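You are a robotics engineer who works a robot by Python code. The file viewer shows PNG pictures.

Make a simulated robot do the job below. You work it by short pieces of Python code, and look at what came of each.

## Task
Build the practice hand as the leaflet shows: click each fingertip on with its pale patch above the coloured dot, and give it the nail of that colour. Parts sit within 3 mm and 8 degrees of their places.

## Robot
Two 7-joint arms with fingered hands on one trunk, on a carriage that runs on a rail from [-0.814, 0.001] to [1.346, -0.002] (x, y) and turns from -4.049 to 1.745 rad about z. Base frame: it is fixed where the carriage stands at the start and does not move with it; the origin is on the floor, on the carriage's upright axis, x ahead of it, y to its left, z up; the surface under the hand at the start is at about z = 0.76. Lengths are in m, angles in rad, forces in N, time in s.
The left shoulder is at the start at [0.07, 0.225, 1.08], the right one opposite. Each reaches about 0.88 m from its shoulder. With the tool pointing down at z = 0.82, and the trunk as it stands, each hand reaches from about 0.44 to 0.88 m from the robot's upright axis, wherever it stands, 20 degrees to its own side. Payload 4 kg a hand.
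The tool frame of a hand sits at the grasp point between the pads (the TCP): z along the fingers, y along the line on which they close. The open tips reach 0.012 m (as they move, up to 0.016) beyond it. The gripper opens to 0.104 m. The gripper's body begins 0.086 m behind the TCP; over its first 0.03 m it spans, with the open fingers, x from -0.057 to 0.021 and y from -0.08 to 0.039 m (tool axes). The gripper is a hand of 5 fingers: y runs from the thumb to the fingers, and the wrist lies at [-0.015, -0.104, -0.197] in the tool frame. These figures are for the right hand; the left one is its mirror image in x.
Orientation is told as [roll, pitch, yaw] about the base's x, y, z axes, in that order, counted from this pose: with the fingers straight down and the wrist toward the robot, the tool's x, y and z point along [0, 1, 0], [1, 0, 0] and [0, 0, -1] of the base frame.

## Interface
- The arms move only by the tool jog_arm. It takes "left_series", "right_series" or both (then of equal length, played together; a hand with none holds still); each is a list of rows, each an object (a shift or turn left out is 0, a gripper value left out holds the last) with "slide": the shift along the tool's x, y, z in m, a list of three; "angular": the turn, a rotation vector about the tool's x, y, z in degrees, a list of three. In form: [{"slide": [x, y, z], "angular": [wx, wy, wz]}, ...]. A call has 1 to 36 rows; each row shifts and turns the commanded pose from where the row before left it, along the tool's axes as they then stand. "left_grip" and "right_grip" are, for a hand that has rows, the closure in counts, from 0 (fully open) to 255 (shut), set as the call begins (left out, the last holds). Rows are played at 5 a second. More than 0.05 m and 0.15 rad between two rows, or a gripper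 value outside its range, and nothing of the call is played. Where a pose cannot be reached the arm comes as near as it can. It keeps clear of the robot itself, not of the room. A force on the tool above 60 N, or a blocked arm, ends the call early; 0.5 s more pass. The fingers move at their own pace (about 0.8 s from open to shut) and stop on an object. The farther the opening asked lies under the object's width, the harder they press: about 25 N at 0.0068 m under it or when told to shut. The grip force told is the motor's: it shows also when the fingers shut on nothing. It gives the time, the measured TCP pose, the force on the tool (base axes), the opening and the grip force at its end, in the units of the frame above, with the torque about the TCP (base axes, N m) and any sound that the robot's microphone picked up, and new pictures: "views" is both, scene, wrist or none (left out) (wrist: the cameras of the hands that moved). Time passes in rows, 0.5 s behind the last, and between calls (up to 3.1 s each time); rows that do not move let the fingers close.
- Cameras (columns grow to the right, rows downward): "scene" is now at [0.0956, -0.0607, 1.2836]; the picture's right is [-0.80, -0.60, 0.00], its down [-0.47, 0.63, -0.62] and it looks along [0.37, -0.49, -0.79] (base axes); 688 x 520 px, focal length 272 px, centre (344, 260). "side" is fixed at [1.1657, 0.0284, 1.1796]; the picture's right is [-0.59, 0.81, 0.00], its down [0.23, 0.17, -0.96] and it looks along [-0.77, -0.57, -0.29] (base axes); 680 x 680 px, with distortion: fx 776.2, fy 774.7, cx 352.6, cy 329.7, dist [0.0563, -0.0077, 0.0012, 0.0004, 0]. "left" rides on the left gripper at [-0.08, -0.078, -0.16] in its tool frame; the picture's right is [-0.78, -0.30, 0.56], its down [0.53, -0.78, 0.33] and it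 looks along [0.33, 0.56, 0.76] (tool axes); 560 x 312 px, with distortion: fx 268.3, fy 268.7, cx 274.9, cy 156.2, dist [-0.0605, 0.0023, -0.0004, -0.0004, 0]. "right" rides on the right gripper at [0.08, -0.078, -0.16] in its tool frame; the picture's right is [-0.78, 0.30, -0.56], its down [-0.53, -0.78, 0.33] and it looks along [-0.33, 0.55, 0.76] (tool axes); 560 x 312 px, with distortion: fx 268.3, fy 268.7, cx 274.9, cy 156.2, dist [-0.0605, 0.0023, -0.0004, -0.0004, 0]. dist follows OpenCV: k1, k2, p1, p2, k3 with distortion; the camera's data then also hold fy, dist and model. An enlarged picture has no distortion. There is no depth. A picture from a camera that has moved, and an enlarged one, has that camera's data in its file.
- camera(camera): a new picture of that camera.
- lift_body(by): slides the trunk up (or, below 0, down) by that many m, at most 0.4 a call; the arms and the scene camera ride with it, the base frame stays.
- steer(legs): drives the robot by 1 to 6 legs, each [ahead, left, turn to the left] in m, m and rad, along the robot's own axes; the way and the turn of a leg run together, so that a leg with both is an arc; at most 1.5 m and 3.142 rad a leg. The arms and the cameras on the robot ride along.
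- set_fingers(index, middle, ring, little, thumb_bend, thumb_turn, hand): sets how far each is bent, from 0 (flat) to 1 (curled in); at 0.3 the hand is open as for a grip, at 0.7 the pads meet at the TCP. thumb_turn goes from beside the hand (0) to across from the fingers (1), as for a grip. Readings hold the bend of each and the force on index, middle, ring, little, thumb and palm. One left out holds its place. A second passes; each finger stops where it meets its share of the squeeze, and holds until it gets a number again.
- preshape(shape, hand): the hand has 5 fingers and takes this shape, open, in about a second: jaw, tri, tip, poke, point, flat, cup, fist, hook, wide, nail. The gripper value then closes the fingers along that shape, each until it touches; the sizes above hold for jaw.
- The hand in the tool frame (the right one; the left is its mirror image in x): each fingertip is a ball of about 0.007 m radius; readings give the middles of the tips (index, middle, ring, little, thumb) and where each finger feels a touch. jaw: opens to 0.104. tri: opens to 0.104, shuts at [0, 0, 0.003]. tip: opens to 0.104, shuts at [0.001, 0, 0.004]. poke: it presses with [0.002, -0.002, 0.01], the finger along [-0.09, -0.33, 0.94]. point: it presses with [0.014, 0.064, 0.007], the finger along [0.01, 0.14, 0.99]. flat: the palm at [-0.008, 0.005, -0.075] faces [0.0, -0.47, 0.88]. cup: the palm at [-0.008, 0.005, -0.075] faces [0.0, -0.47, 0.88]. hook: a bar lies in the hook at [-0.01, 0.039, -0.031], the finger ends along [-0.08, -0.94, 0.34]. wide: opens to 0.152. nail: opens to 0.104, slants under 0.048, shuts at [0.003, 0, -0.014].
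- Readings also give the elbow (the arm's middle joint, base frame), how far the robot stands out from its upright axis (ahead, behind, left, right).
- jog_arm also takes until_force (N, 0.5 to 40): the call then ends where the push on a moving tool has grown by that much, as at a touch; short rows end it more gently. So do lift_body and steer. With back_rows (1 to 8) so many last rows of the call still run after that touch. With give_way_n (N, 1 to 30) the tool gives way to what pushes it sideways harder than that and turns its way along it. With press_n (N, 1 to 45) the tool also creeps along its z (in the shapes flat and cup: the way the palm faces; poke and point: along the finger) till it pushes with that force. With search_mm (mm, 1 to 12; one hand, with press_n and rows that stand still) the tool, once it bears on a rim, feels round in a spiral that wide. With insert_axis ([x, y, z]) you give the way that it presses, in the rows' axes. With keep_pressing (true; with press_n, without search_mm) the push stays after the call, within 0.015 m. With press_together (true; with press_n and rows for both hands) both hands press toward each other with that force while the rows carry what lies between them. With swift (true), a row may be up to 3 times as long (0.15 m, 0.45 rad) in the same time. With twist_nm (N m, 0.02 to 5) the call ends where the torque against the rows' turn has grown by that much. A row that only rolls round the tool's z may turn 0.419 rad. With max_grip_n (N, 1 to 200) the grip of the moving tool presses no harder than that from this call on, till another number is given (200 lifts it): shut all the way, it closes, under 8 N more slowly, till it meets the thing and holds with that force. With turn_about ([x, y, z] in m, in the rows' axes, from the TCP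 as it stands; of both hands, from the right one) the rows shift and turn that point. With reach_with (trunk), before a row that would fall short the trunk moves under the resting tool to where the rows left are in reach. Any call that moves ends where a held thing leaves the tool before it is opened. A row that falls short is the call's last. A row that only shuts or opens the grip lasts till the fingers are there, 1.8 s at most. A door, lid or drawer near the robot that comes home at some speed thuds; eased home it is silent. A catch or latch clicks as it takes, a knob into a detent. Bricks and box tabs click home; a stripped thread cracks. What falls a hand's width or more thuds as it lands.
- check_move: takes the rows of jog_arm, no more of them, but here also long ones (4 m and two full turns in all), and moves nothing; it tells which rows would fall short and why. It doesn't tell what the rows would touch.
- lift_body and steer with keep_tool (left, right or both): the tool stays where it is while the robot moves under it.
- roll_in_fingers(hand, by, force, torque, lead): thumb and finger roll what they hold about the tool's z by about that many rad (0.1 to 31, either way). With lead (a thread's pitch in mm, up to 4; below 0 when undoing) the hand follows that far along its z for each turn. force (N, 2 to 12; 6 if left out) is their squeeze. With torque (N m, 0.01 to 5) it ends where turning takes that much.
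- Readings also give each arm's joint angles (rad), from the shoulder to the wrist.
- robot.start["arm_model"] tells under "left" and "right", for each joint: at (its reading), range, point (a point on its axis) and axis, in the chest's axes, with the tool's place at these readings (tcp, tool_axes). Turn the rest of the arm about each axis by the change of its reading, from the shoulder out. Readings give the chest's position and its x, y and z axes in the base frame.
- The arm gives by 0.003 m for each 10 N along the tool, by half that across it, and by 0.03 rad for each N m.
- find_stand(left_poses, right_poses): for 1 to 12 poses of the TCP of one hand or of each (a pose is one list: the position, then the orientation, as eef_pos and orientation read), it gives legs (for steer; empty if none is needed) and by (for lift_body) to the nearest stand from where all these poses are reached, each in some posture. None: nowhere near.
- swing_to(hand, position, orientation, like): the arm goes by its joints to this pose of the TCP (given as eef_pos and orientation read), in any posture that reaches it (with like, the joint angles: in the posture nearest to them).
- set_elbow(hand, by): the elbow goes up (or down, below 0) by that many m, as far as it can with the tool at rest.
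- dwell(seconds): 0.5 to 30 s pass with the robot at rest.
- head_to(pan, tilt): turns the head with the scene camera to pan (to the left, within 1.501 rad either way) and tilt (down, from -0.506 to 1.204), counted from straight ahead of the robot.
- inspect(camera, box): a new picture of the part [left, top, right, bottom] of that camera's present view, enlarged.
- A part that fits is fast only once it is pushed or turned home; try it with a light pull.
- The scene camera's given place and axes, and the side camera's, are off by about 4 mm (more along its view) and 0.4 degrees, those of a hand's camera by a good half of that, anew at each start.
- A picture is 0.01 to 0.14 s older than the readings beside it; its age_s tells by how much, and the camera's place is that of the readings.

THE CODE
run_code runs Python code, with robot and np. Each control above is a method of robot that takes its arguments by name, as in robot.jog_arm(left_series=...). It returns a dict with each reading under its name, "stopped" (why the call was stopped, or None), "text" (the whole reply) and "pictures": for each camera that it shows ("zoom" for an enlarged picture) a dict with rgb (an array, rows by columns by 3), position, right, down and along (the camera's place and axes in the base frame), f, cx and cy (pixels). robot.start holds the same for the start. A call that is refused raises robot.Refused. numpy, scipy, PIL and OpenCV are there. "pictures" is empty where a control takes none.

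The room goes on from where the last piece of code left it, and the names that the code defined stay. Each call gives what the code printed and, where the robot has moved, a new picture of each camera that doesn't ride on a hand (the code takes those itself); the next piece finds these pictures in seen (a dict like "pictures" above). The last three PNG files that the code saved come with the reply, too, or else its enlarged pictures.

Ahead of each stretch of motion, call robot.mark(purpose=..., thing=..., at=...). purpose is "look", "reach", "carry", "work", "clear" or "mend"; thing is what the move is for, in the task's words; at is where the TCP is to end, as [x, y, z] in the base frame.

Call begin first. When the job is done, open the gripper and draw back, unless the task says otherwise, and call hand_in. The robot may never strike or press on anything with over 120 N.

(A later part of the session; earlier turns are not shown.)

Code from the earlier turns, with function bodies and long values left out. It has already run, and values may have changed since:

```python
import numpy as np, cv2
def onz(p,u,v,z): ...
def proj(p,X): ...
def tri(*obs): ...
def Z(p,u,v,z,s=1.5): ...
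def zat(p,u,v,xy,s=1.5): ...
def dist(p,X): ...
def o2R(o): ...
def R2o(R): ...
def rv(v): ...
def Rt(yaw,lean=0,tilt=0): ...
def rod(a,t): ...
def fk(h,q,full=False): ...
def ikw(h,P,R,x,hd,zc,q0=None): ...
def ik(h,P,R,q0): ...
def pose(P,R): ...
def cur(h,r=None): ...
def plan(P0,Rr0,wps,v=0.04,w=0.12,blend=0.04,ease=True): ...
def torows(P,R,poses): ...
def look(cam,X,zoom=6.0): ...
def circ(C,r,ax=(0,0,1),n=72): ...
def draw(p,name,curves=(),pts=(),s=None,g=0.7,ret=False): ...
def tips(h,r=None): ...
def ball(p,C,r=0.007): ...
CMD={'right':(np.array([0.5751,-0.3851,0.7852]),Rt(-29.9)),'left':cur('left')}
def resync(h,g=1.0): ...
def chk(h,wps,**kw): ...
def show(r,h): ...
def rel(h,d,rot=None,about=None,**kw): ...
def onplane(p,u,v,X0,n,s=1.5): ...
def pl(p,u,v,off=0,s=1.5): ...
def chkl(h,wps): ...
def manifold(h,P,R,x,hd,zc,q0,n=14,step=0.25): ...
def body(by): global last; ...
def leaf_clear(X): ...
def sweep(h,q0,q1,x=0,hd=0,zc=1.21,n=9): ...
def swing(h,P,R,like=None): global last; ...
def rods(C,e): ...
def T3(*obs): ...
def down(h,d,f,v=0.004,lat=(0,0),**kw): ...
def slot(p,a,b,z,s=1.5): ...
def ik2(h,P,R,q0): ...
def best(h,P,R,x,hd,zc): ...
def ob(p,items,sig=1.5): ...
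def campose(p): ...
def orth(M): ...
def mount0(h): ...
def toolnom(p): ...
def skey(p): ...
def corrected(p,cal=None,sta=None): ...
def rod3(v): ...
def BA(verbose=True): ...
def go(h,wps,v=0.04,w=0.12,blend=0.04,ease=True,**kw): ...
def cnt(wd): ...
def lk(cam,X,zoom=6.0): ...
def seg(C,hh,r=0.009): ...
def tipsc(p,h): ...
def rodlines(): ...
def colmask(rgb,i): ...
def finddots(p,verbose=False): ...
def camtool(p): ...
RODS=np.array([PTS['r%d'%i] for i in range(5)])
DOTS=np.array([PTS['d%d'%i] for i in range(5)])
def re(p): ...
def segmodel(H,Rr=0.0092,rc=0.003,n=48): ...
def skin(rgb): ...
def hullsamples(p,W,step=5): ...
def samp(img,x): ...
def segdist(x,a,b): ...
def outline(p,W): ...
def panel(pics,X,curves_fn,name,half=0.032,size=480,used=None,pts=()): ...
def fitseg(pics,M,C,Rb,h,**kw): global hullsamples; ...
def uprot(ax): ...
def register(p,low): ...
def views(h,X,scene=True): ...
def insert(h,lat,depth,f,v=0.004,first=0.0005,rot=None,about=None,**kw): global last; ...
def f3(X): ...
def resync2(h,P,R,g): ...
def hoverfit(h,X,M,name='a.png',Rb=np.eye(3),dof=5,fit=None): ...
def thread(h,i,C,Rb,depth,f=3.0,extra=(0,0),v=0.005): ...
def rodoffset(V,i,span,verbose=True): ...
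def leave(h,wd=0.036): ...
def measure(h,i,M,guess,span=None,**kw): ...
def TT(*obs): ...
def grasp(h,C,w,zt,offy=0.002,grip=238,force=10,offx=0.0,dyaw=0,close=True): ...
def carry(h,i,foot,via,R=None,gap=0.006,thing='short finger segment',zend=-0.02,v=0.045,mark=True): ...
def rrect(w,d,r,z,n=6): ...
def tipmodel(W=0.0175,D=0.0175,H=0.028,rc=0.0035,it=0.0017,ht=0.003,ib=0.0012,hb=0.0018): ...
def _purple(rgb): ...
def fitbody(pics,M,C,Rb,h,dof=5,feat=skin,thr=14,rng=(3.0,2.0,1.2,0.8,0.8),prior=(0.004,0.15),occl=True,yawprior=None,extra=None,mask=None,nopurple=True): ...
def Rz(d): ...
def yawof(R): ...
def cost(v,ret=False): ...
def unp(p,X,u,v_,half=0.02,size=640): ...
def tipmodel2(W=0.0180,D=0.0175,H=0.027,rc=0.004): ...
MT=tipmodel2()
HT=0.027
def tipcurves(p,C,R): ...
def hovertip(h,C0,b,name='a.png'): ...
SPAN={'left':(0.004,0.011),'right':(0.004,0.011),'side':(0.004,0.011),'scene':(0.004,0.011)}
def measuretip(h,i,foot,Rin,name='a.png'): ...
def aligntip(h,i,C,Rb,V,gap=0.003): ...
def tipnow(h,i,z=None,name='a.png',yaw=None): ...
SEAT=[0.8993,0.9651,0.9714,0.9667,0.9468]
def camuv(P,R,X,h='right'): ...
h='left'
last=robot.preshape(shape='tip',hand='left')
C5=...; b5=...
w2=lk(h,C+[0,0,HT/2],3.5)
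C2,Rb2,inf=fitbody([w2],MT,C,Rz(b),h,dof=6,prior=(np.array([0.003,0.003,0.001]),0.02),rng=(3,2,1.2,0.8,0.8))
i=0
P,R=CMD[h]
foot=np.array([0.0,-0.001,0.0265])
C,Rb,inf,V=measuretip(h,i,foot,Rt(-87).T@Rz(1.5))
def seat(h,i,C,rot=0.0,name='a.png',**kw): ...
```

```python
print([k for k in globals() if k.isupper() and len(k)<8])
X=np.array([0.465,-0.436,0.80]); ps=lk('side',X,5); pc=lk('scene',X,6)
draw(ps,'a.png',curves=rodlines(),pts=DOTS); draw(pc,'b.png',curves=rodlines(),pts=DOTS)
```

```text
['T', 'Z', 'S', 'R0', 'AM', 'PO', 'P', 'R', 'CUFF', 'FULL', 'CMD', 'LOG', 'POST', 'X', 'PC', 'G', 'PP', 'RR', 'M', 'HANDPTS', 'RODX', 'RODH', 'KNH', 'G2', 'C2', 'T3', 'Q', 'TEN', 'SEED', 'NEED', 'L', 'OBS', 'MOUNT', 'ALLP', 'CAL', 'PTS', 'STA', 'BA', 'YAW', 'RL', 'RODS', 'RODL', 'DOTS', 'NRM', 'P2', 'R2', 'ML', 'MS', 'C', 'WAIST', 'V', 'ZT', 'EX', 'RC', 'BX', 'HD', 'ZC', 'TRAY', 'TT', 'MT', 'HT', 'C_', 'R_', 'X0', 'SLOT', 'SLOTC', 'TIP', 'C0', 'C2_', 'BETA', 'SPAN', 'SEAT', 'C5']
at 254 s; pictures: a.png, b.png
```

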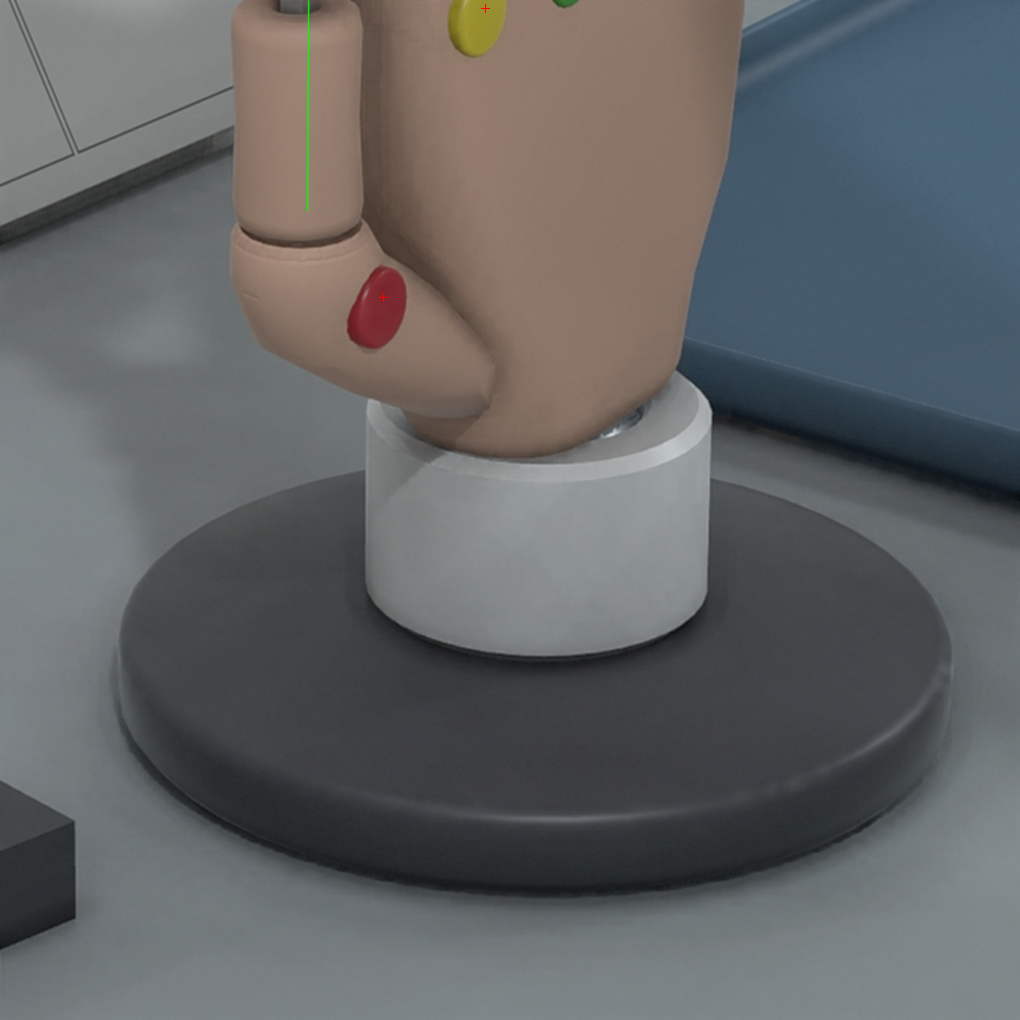

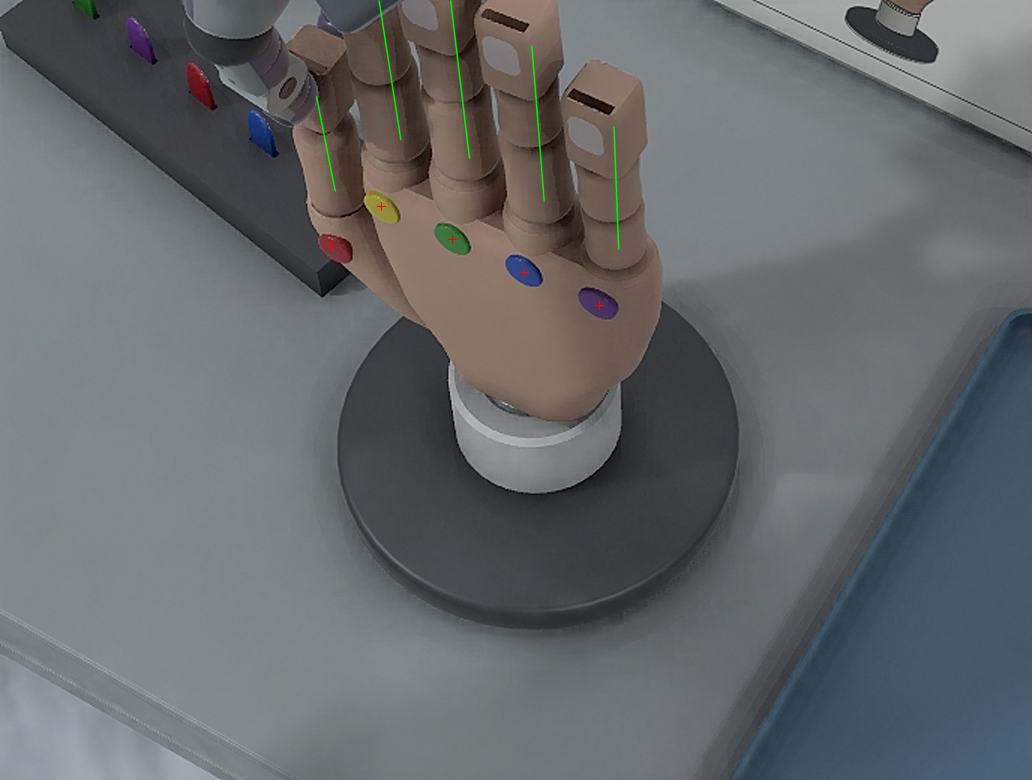

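```python
robot.mark(purpose='work',thing='fingertip',at=f3(np.r_[RODS[i][:2],SEAT[i]+0.0245]))
r=down(h,0.0115,11,v=0.0015,lat=(0.001,-0.0005),grip=242,max_grip_n=10); print(CMD[h][0])
X=np.array([0.49,-0.436,0.87]); ps=lk('side',X,3.2); draw(ps,'a.png',curves=rodlines(),pts=DOTS)
```

```text
t 256.1 stop None | pos [0.5242, -0.4362, 0.9244] ori [  0.11  -0.17 -86.57] F [0.6, 0.3, 7.1] T [0.03, 0.02, -0.04] w 0.0128 gf 10.2 ff [9.9, 0.0, 0.0, 0.1, 10.4, 0.0] elb [0.6977, -0.0548, 1.1312] cz 1.2658
   >> heard: snap
   meas-cmd mm [0.7 0.  6.3] deg [-0.24 -0.07 -0.04]
[ 0.5242 -0.4362  0.9244]
at 256 s; pictures: scene, side, a.png
```

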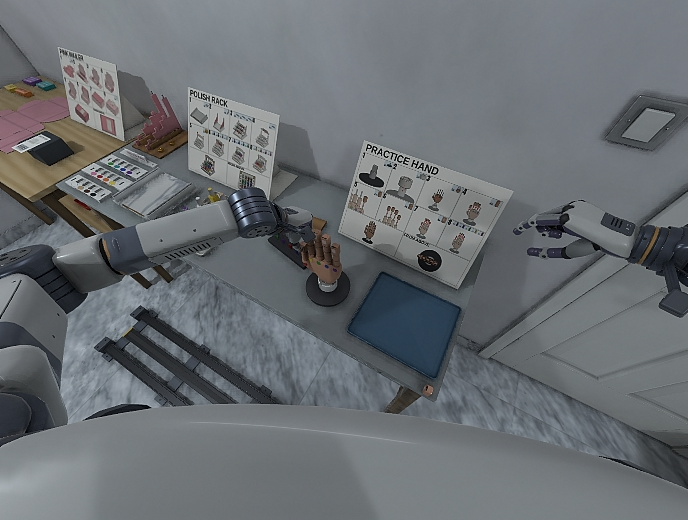

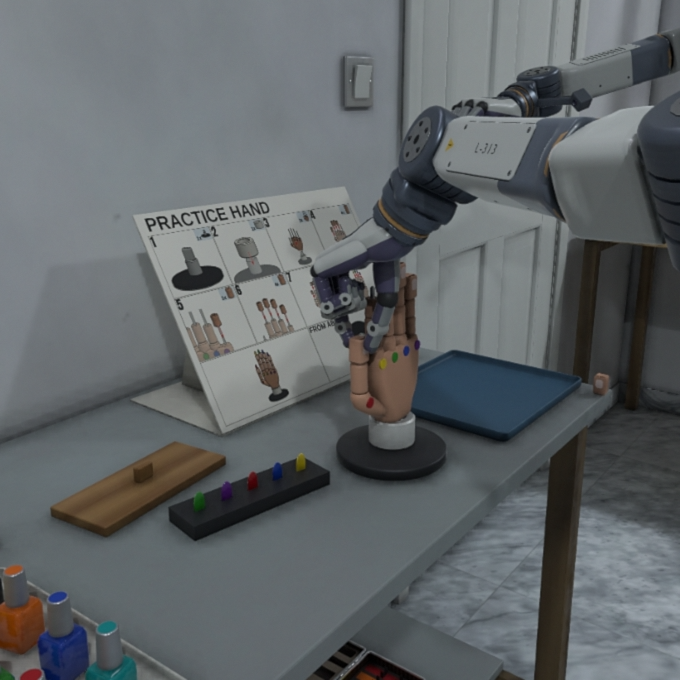

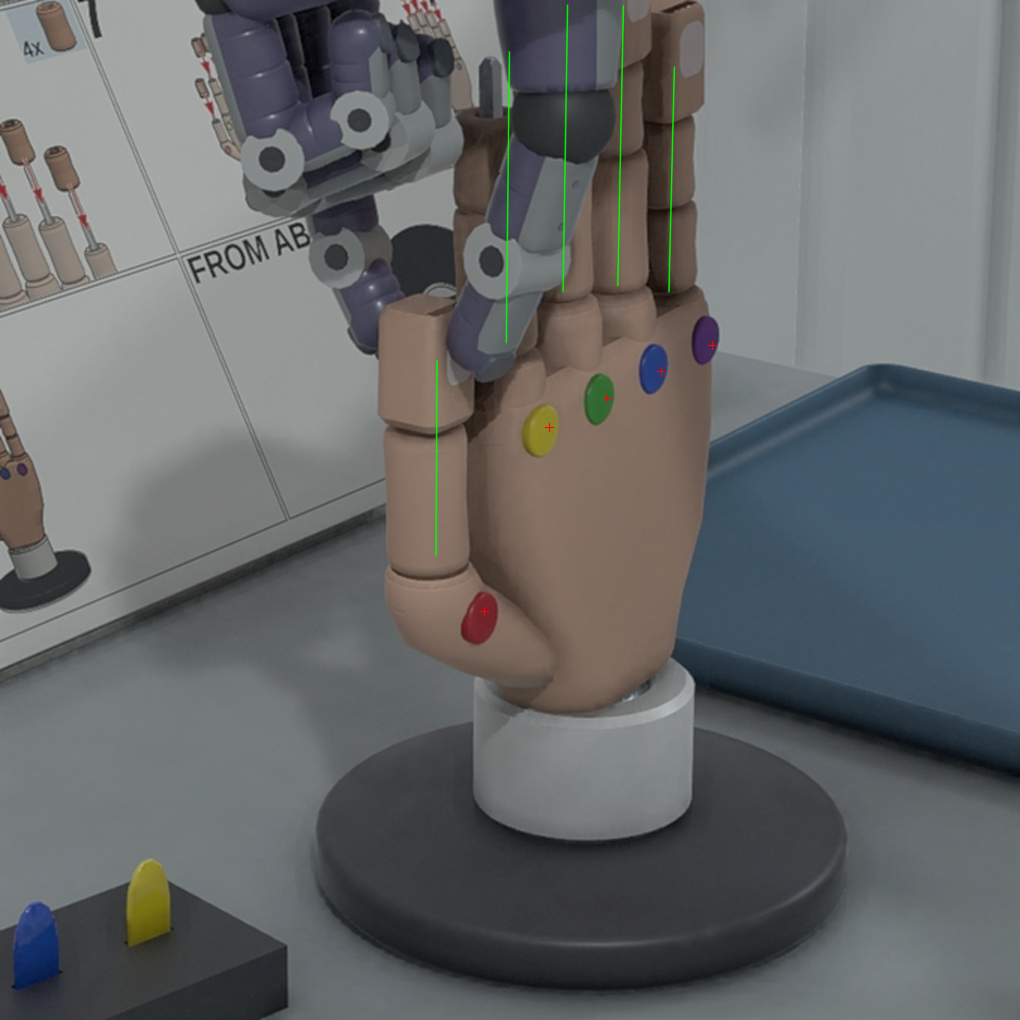

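```python
r=rel(h,[-0.002,0.001,0.0066],v=0.002,ease=False,still=2); resync(h)
X=np.array([0.49,-0.436,0.87]); ps=lk('side',X,3.2); draw(ps,'b.png',curves=rodlines(),pts=DOTS)
C,Rb,V=tipnow(h,i,z=SEAT[i])
```

```text
t 257.4 stop None | pos [0.5203, -0.4349, 0.9247] ori [  0.17   0.17 -86.69] F [0.06, 0.15, -0.26] T [-0.01, -0.01, 0.02] w 0.0127 gf 10.0 ff [9.2, 0.1, 0.1, 0.0, 9.2, 0.1] elb [0.6964, -0.0563, 1.1326] cz 1.2666
   meas-cmd mm [-1.9  0.3 -6.3] deg [ 0.35 -0.04 -0.11]
  reg left [1, 2, 3, 4] [ 1.4 -0.1  0.2 -0.  -0.1 -0.6] res 0.26
  reg scene [0, 1, 2, 3, 4] [ 0.3  0.2 -0.2  0.5 -1.2 -0.8] res 0.11
  tip foot - seat mm [0.2 0.3 0.5] rot [ 0.5 -2.3  3.5] [38, 46, 41] 0.09 in tool [ 0.5 -1.4 25.6]
at 257 s; pictures: scene, side, b.png, a.png
```

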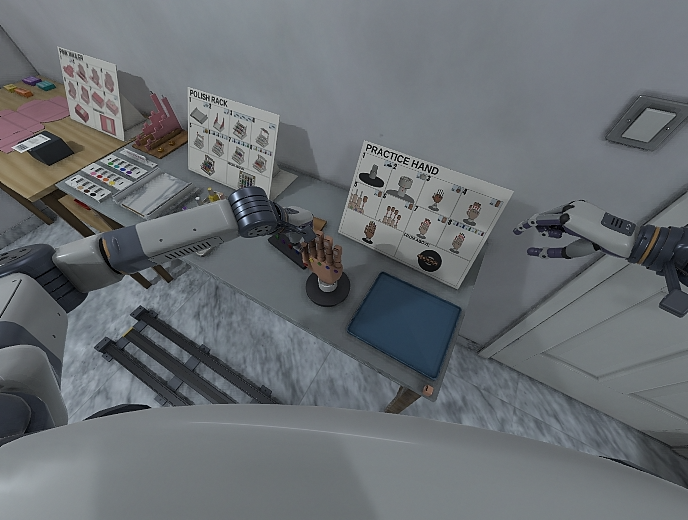

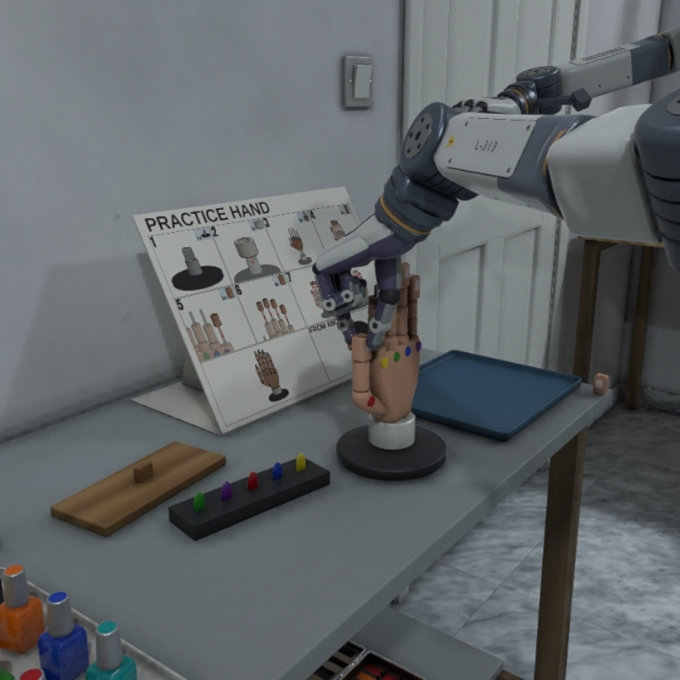

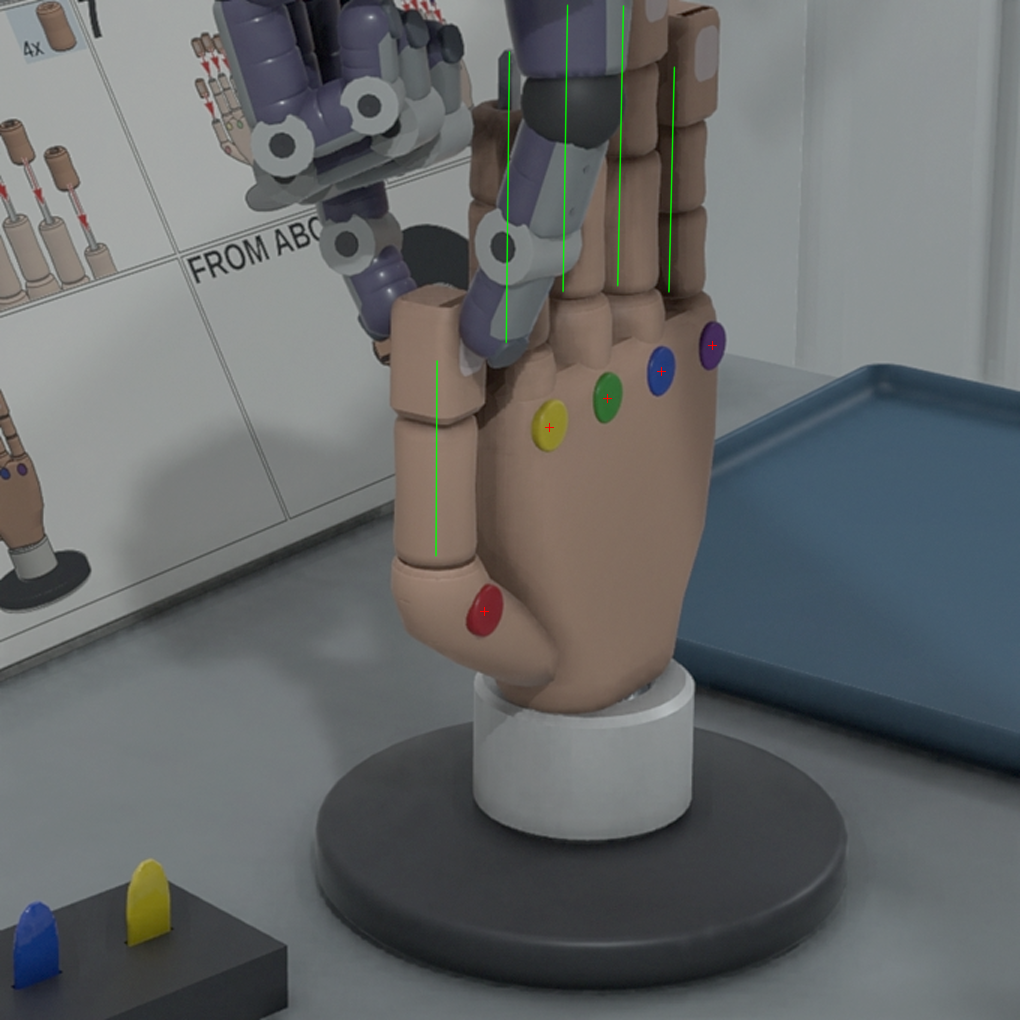

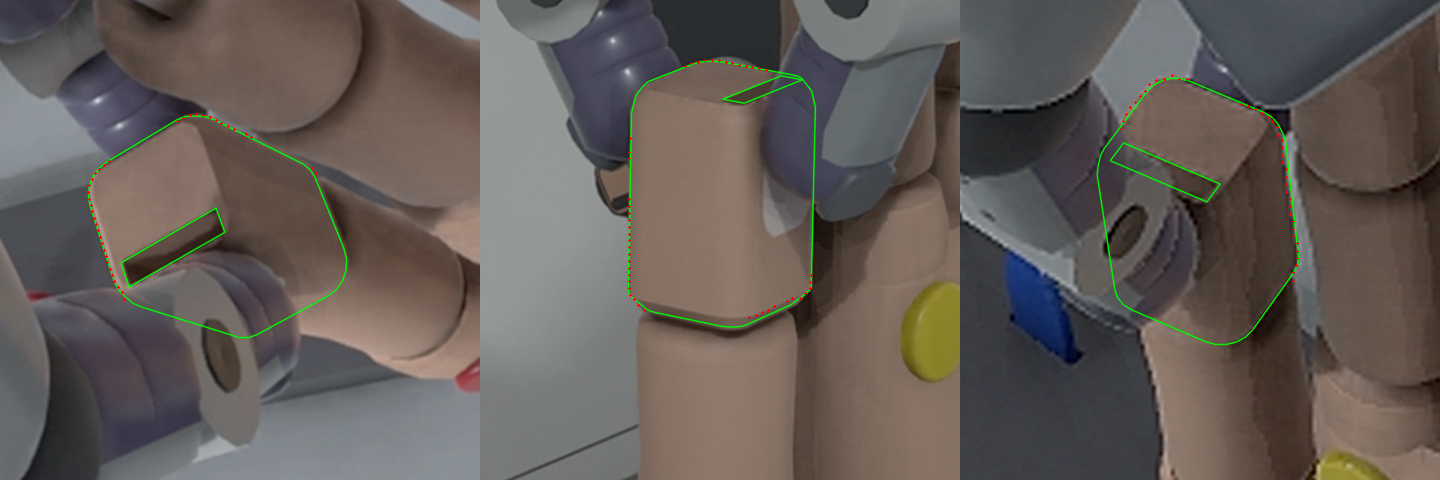

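```python
r=rel(h,[0,0,0.0013],rot=[0,0,-1.0],about=C,v=0.002,ease=False,still=2)
C,Rb,V=tipnow(h,i,z=SEAT[i])
```

```text
t 258.1 stop None | pos [0.5212, -0.4355, 0.9275] ori [ -0.06   0.17 -87.43] F [-0.31, -0.32, -1.25] T [0.01, -0.01, -0.04] w 0.0126 gf 9.7 ff [9.1, 0.0, 0.0, 0.1, 9.1, 0.1] elb [0.6951, -0.0577, 1.1338] cz 1.2666
   meas-cmd mm [ 0.9 -0.6  1.5] deg [-0.01  0.23  0.26]
  reg left [1, 2, 3, 4] [ 1.6  0.6 -0.9  0.  -0.2 -0.5] res 0.27
  reg scene [0, 1, 2, 3, 4] [ 1.  -0.1 -0.3  0.2  0.2  0.8] res 0.26
  tip foot - seat mm [-0.2  0.2  1.2] rot [-0.2 -1.5  3.1] [45, 47, 44] 0.08 in tool [-0.1 -1.3 25.4]
at 258 s; pictures: scene, side, a.png
```

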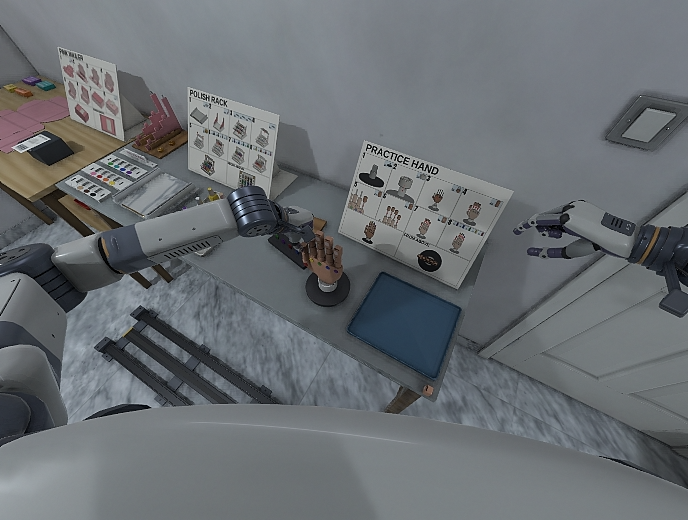

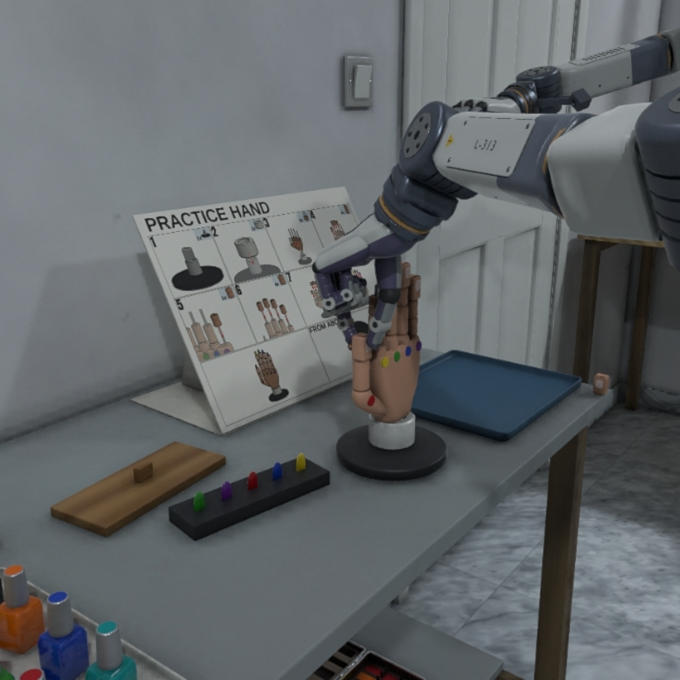

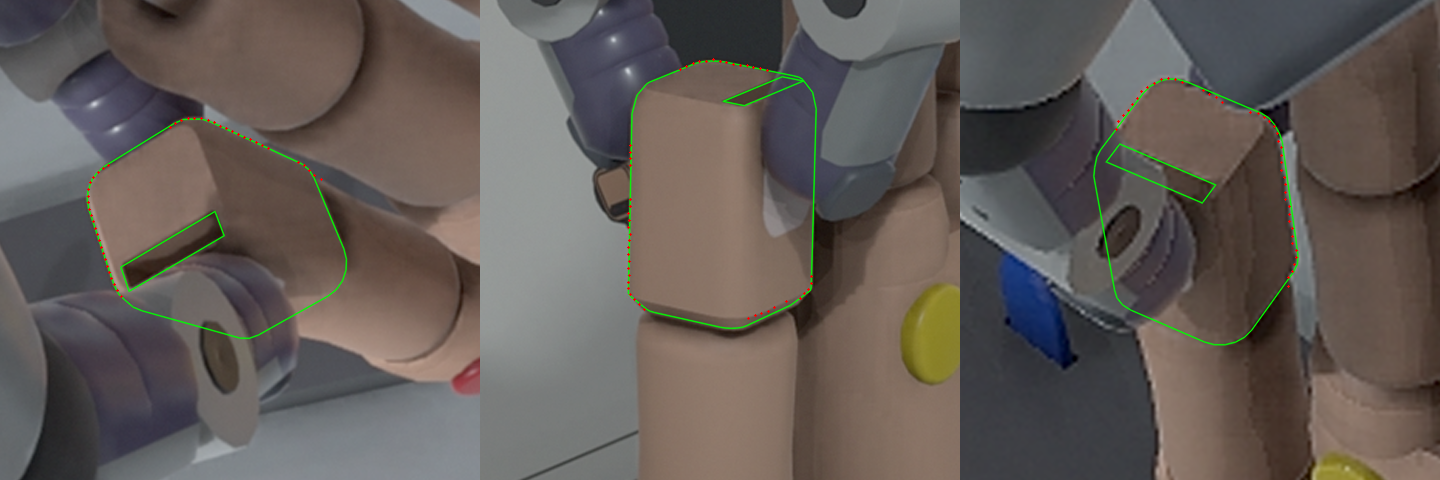

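```python
robot.mark(purpose='clear',thing='fingertip',at=[0.526,-0.43,1.02])
leave(h,0.033)
P,R=CMD[h]; C0,b=C5.copy(),b5
wps=[(np.r_[P[0]+0.002,P[1],0.97],R),((0.528,-0.42,1.03),R),((0.47,-0.355,1.05),Rt(-105)),((0.20,-0.315,0.98),Rt(-160)),(np.r_[C0[:2],0.88],Rt(b-90)),(np.r_[C0[:2],0.819],Rt(b-90))]
robot.mark(purpose='reach',thing='fingertip',at=f3(np.r_[C0[:2],0.7845]))
go(h,wps,v=0.045,w=0.14,still=1)
C,b,w=hovertip(h,C0,b)
```

```text
t 263.7 stop None | pos [0.1093, -0.3114, 0.822] ori [  -0.06   -0.23 -178.93] F [-0.1, -1.0, 0.6] T [-0.02, 0.01, 0.01] w 0.0319 gf 0.0 ff [0.1, 0.0, 0.1, 0.1, 0.0, 0.1] elb [0.5142, -0.2129, 1.0539] cz 1.2642
   meas-cmd mm [ 1.3 -2.3  3. ] deg [0.05 0.23 0.4 ]
  seen minus known mm [ 0.3 -0.4  0.9] yaw -89.3 was -89.3 tool yaw+90 -88.9 [106] 0.08 tool [ 0.1088 -0.3108  0.8223]
at 264 s; pictures: scene, side, a.png
```

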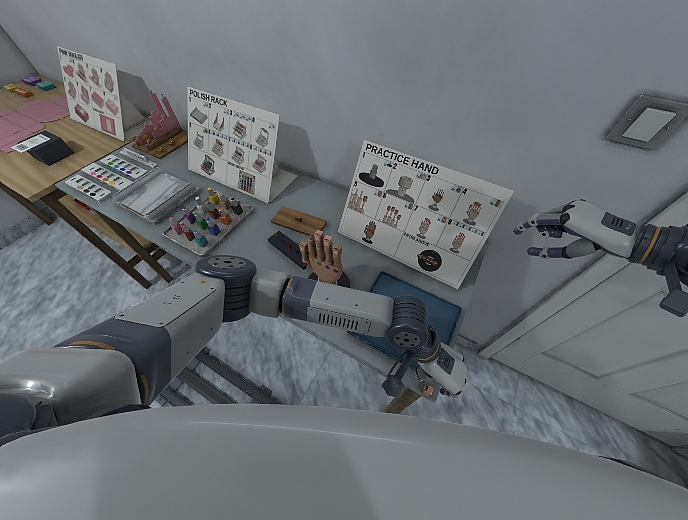

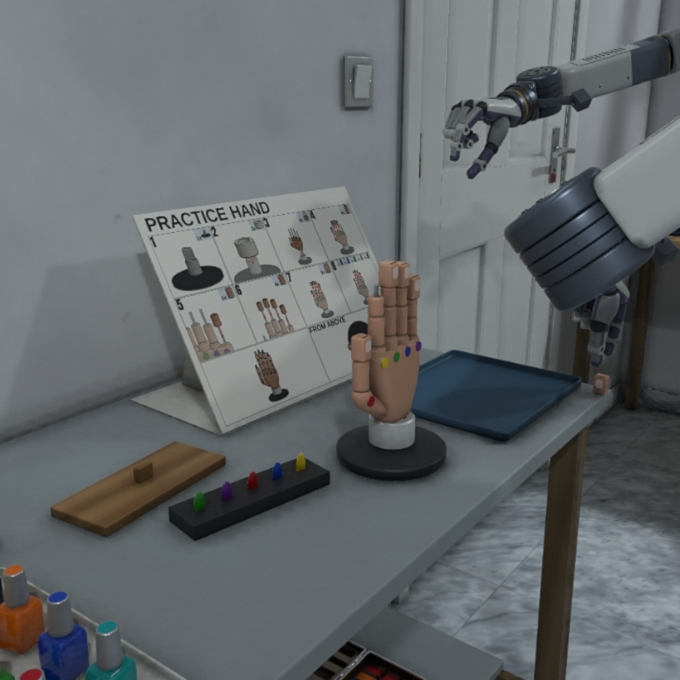

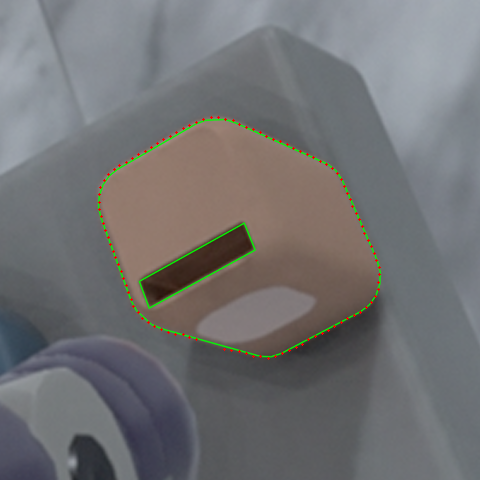

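```python
grasp(h,C,w,0.7845,offy=-0.0005,grip=240,force=10,offx=0.0,dyaw=b+88.9)
w2=lk(h,C+[0,0,HT/2],3.5); Pt,Rt_=w2['tool']
C2,Rb2,inf=fitbody([w2],MT,C,Rz(b),h,dof=6,prior=(np.array([0.003,0.003,0.001]),0.02),rng=(3,2,1.2,0.8,0.8))
foot=Rt_.T@(C2-Pt); print(np.round(foot*1000,1),yawof(Rb2),inf['n'],inf['med'])
assert abs(yawof(Rb2)-b)<6 and np.abs(foot[:2]).max()<0.003 and last[h+'_gripper_width']>0.010
i=1; P,R=CMD[h]; foot=np.array([0.0,-0.001,0.0255])
carry(h,i,foot,[(np.r_[P[:2],0.86],R),((0.24,-0.33,1.0),Rt(-150)),((0.45,-0.385,1.055),Rt(-98)),((0.495,-0.43,1.05),Rt(-87.5))],R=Rt(-87.5),gap=0.005,thing='fingertip',zend=0.0137)
C,Rb,inf,V=measuretip(h,i,foot,Rt(-87.5).T@Rz(1.5))
```

```text
t 266.3 stop None | pos [0.1074, -0.3084, 0.7833] ori [   0.06   -0.23 -179.39] F [0.43, -0.08, 0.0] T [-0.04, 0.03, -0.01] w 0.0154 gf 10.1 ff [8.6, 0.0, 0.0, 0.1, 8.6, 0.0] elb [0.5032, -0.2015, 1.0395] cz 1.2642
   meas-cmd mm [ 0.   1.  -0.2] deg [-0.06  0.05  0.03]
  touch [[-0.0011, 0.0099, 0.0029], None, None, None, [0.0003, -0.0069, 0.0034]]
[-0.8  0.2 23.5] -90.51825080092803 [82] 0.05090611223625363
t 270.2 stop None | pos [0.493, -0.437, 1.0086] ori [  0.17   0.06 -87.61] F [-0.7, 0.3, -0.1] T [-0.01, 0.0, -0.02] w 0.0153 gf 9.9 ff [8.5, 0.0, 0.0, 0.0, 8.4, 0.0] elb [0.6988, -0.0821, 1.1608] cz 1.2667
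   meas-cmd mm [-0.9 -1.1  0.7] deg [ 0.06 -0.17 -0.11]
  reg left [1, 2] [-0.4  0.3 -0.7  0.1  0.3  0. ] res 0.45
  reg scene [0, 2, 3, 4] [ 0.2  0.3 -0.2  0.3 -0.8 -0.7] res 0.17
   rod 1 left off mm 0.21 q 2.6
   rod 1 side off mm -0.09 q 5.0
   rod 1 scene off mm -0.42 q 3.8
  foot-rod mm [-1.61 -2.29  7.37] rot deg [ 1.5  0.1 -0.7] [57, 62, 10] 0.06 in tool [-0.5 -0.1 23.4] sd [ 0.1  0.1  0.1 11.6  8.9 23.9] rod shift [ 0.02 -0.12  0.  ]
at 270 s; pictures: scene, side, a.png
```

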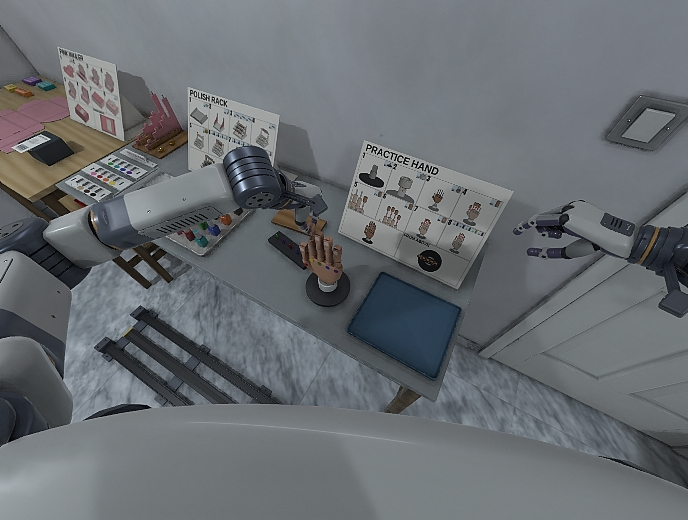

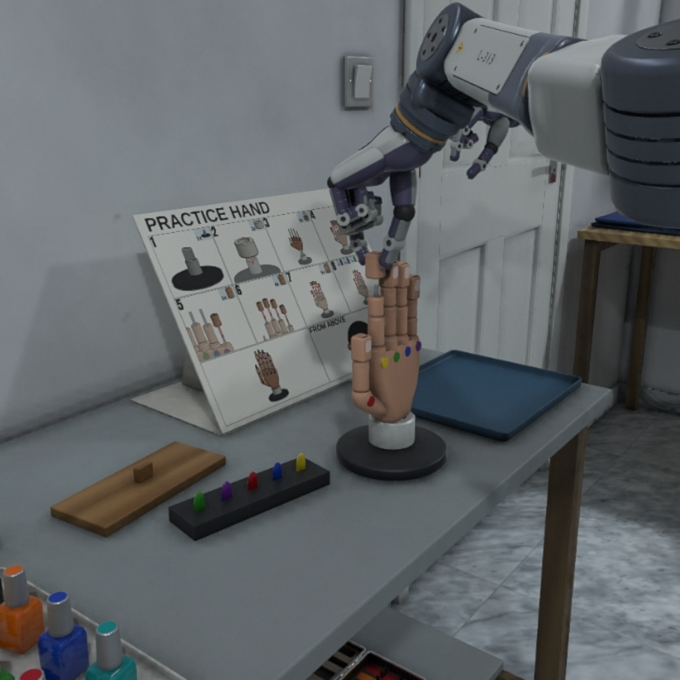

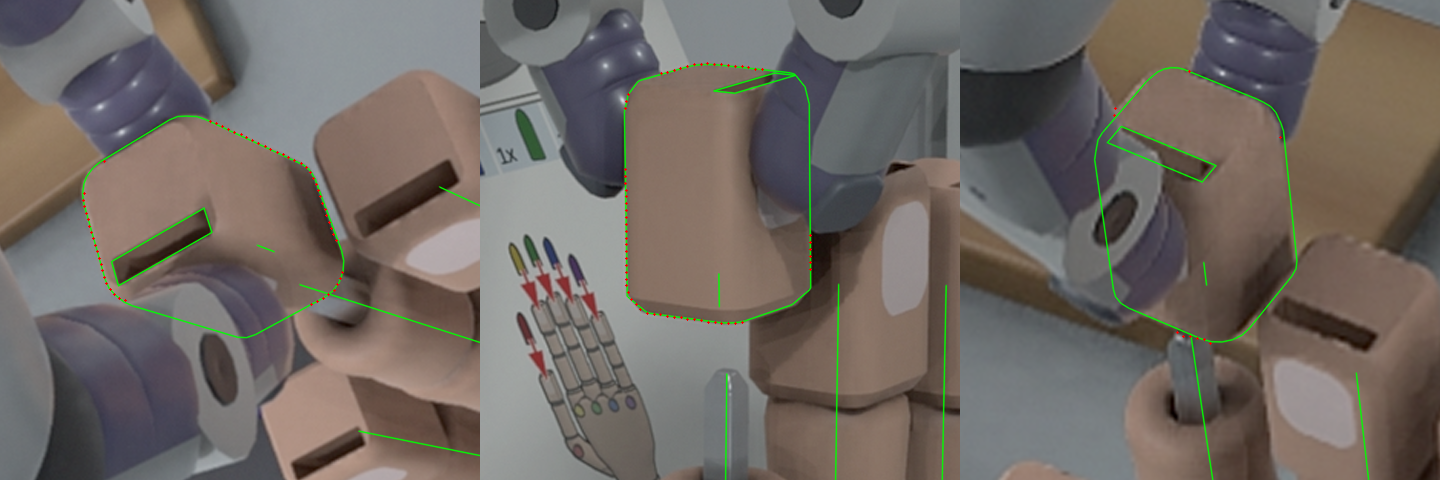

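```python
Pt,Rt_=V[0]['tool']; foot=Rt_.T@(C-Pt); Rin=Rt_.T@Rb
rel(h,np.r_[RODS[i][:2]-C[:2],-(C[2]-RODS[i][2]-0.0025)],rot=[0,0,1.5],about=C,v=0.005,ease=False,still=1)
C,Rb,inf,V=measuretip(h,i,foot,Rin)
```

```text
t 270.9 stop None | pos [0.4959, -0.4347, 1.0037] ori [  0.11   0.11 -86.06] F [-0.5, 0.0, 0.8] T [-0.01, 0.0, 0.01] w 0.0153 gf 9.6 ff [8.4, 0.0, 0.1, 0.0, 8.4, 0.1] elb [0.6994, -0.0778, 1.1594] cz 1.2667
   meas-cmd mm [ 1.2 -0.1  0.5] deg [ 0.07 -0.01  0.04]
  reg left [1, 2, 4] [ 0.1 -0.6 -2.  -0.3 -0.1 -0.5] res 0.57
  reg scene [0, 2, 3, 4] [ 0.2  0.3 -0.2  0.4 -0.7 -0.6] res 0.12
   rod 1 left off mm -0.67 q 1.8
   rod 1 side off mm -0.09 q 9.5
   rod 1 scene off mm -0.32 q 2.0
  foot-rod mm [ 0.44 -0.    2.22] rot deg [ 0.2 -1.1  0.4] [48, 56, 12] 0.07 in tool [-0.8 -0.3 22. ] sd [ 0.2  0.2  0.1 14.4  9.8 27.3] rod shift [ 0.05 -0.07  0.  ]
at 271 s; pictures: scene, side, a.png
```

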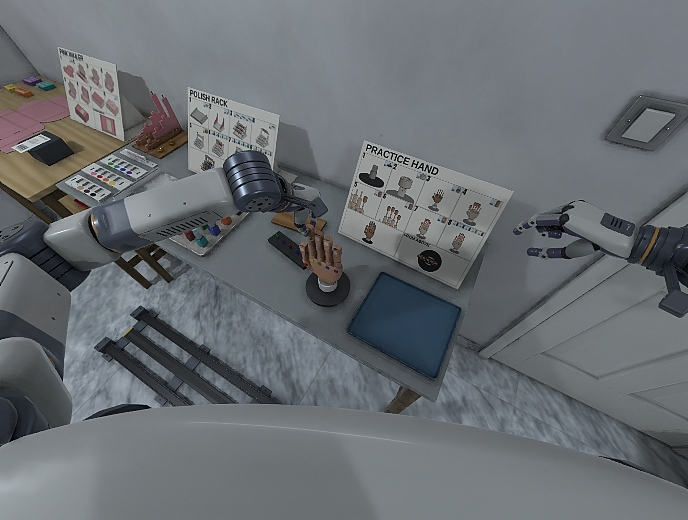

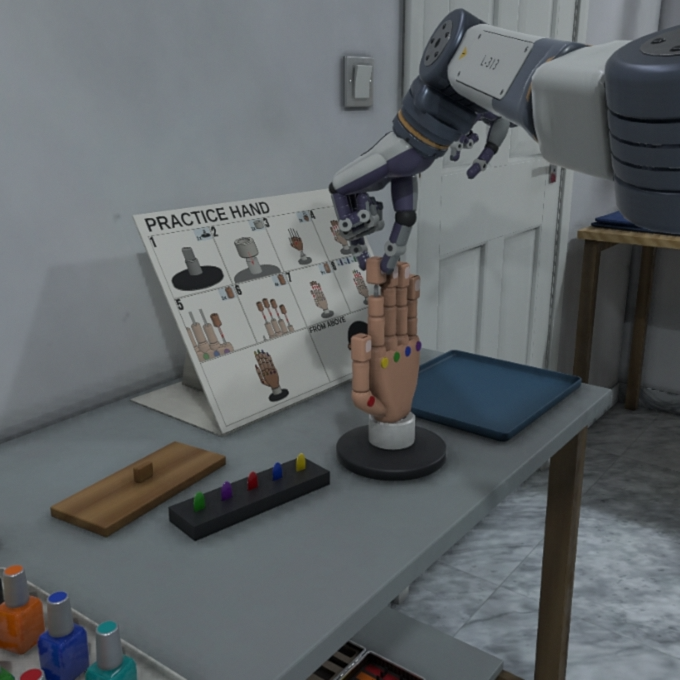

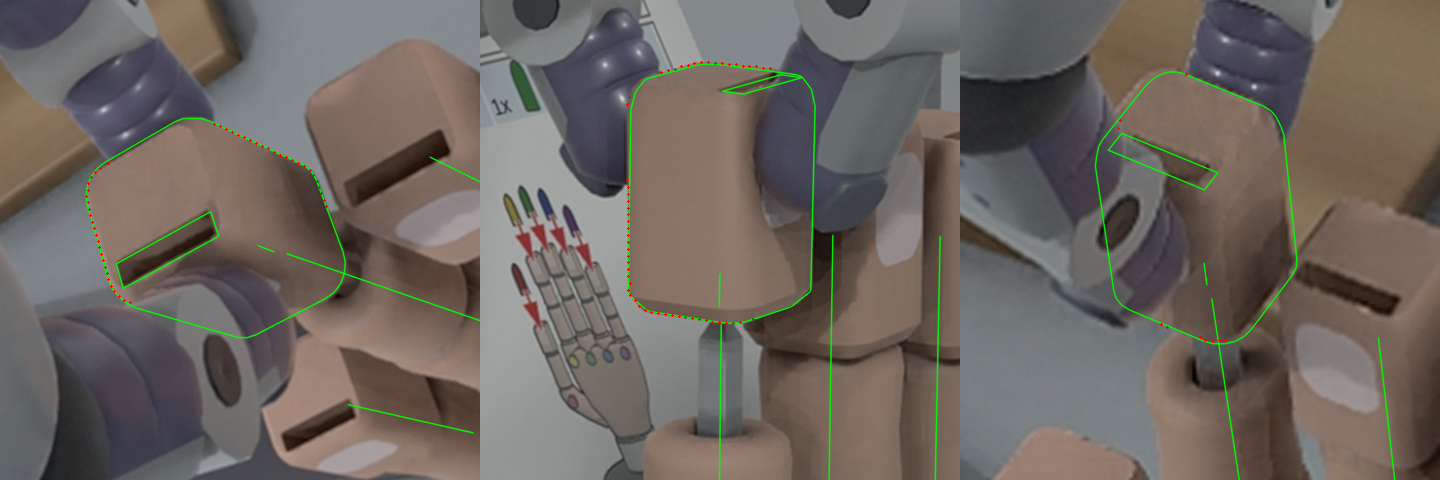

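```python
d=RODS[i]-C
insert(h,d[:2],C[2]-SEAT[i]-0.0040,4,v=0.003,first=0.0005)
C,Rb,V=tipnow(h,i,name='c.png',z=cur(h)[0][2]-0.0235); gap=C[2]-SEAT[i]
assert gap<0.0075, 'not on the rod'
robot.mark(purpose='work',thing='fingertip',at=f3(np.r_[RODS[i][:2],SEAT[i]+0.0235]))
r=down(h,gap+0.0055-0.0006*max(0,last[h+'_contact_force'][2]),12,v=0.0015,lat=(0.0005,0)); print(CMD[h][0])
C,Rb,V=tipnow(h,i,z=SEAT[i])
```

```text
t 272.6 stop None | pos [0.4956, -0.434, 0.9936] ori [  0.11   0.06 -86.06] F [-0.4, 0.4, 3.5] T [-0.02, 0.01, 0.02] w 0.0153 gf 9.8 ff [8.8, 0.1, 0.1, 0.1, 8.8, 0.1] elb [0.6998, -0.0787, 1.1548] cz 1.2667
   went down 10.1 mm of 10.5
  reg left [1, 2, 4] [-0.1 -0.4 -1.  -0.2 -0.1 -1.2] res 0.43
  reg scene [0, 1, 2, 3, 4] [-0.2  0.4 -0.1  0.7 -1.5 -2.4] res 0.36
  tip foot - seat mm [ 0.3 -0.3  5.5] rot [-0.1  0.   1. ] [37, 54, 5] 0.07 in tool [-0.8  0.1 22.1]
t 274.3 stop None | pos [0.4954, -0.4352, 0.9867] ori [  0.    -0.17 -86.12] F [0.7, -0.5, 6.0] T [-0.01, 0.0, -0.03] w 0.0156 gf 9.7 ff [9.1, 0.0, 0.1, 0.0, 9.1, 0.1] elb [0.699, -0.0773, 1.1511] cz 1.2675
   >> heard: snap
   meas-cmd mm [ 0.4 -0.2  3.9] deg [-0.21  0.09 -0.03]
[ 0.495  -0.435   0.9828]
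  reg left [1, 2, 4] [ 0.2 -0.1 -0.3 -0.1 -0.3 -1.4] res 0.37
  reg scene [0, 1, 2, 3, 4] [-0.3  0.5 -0.1  0.9 -1.5 -2.6] res 0.61
  tip foot - seat mm [ 0.8 -0.5 -0.3] rot [-0.4 -0.1  4. ] [39, 40, 7] 0.08 in tool [-1.   0.3 21.9]
at 274 s; pictures: scene, side, c.png, a.png
```

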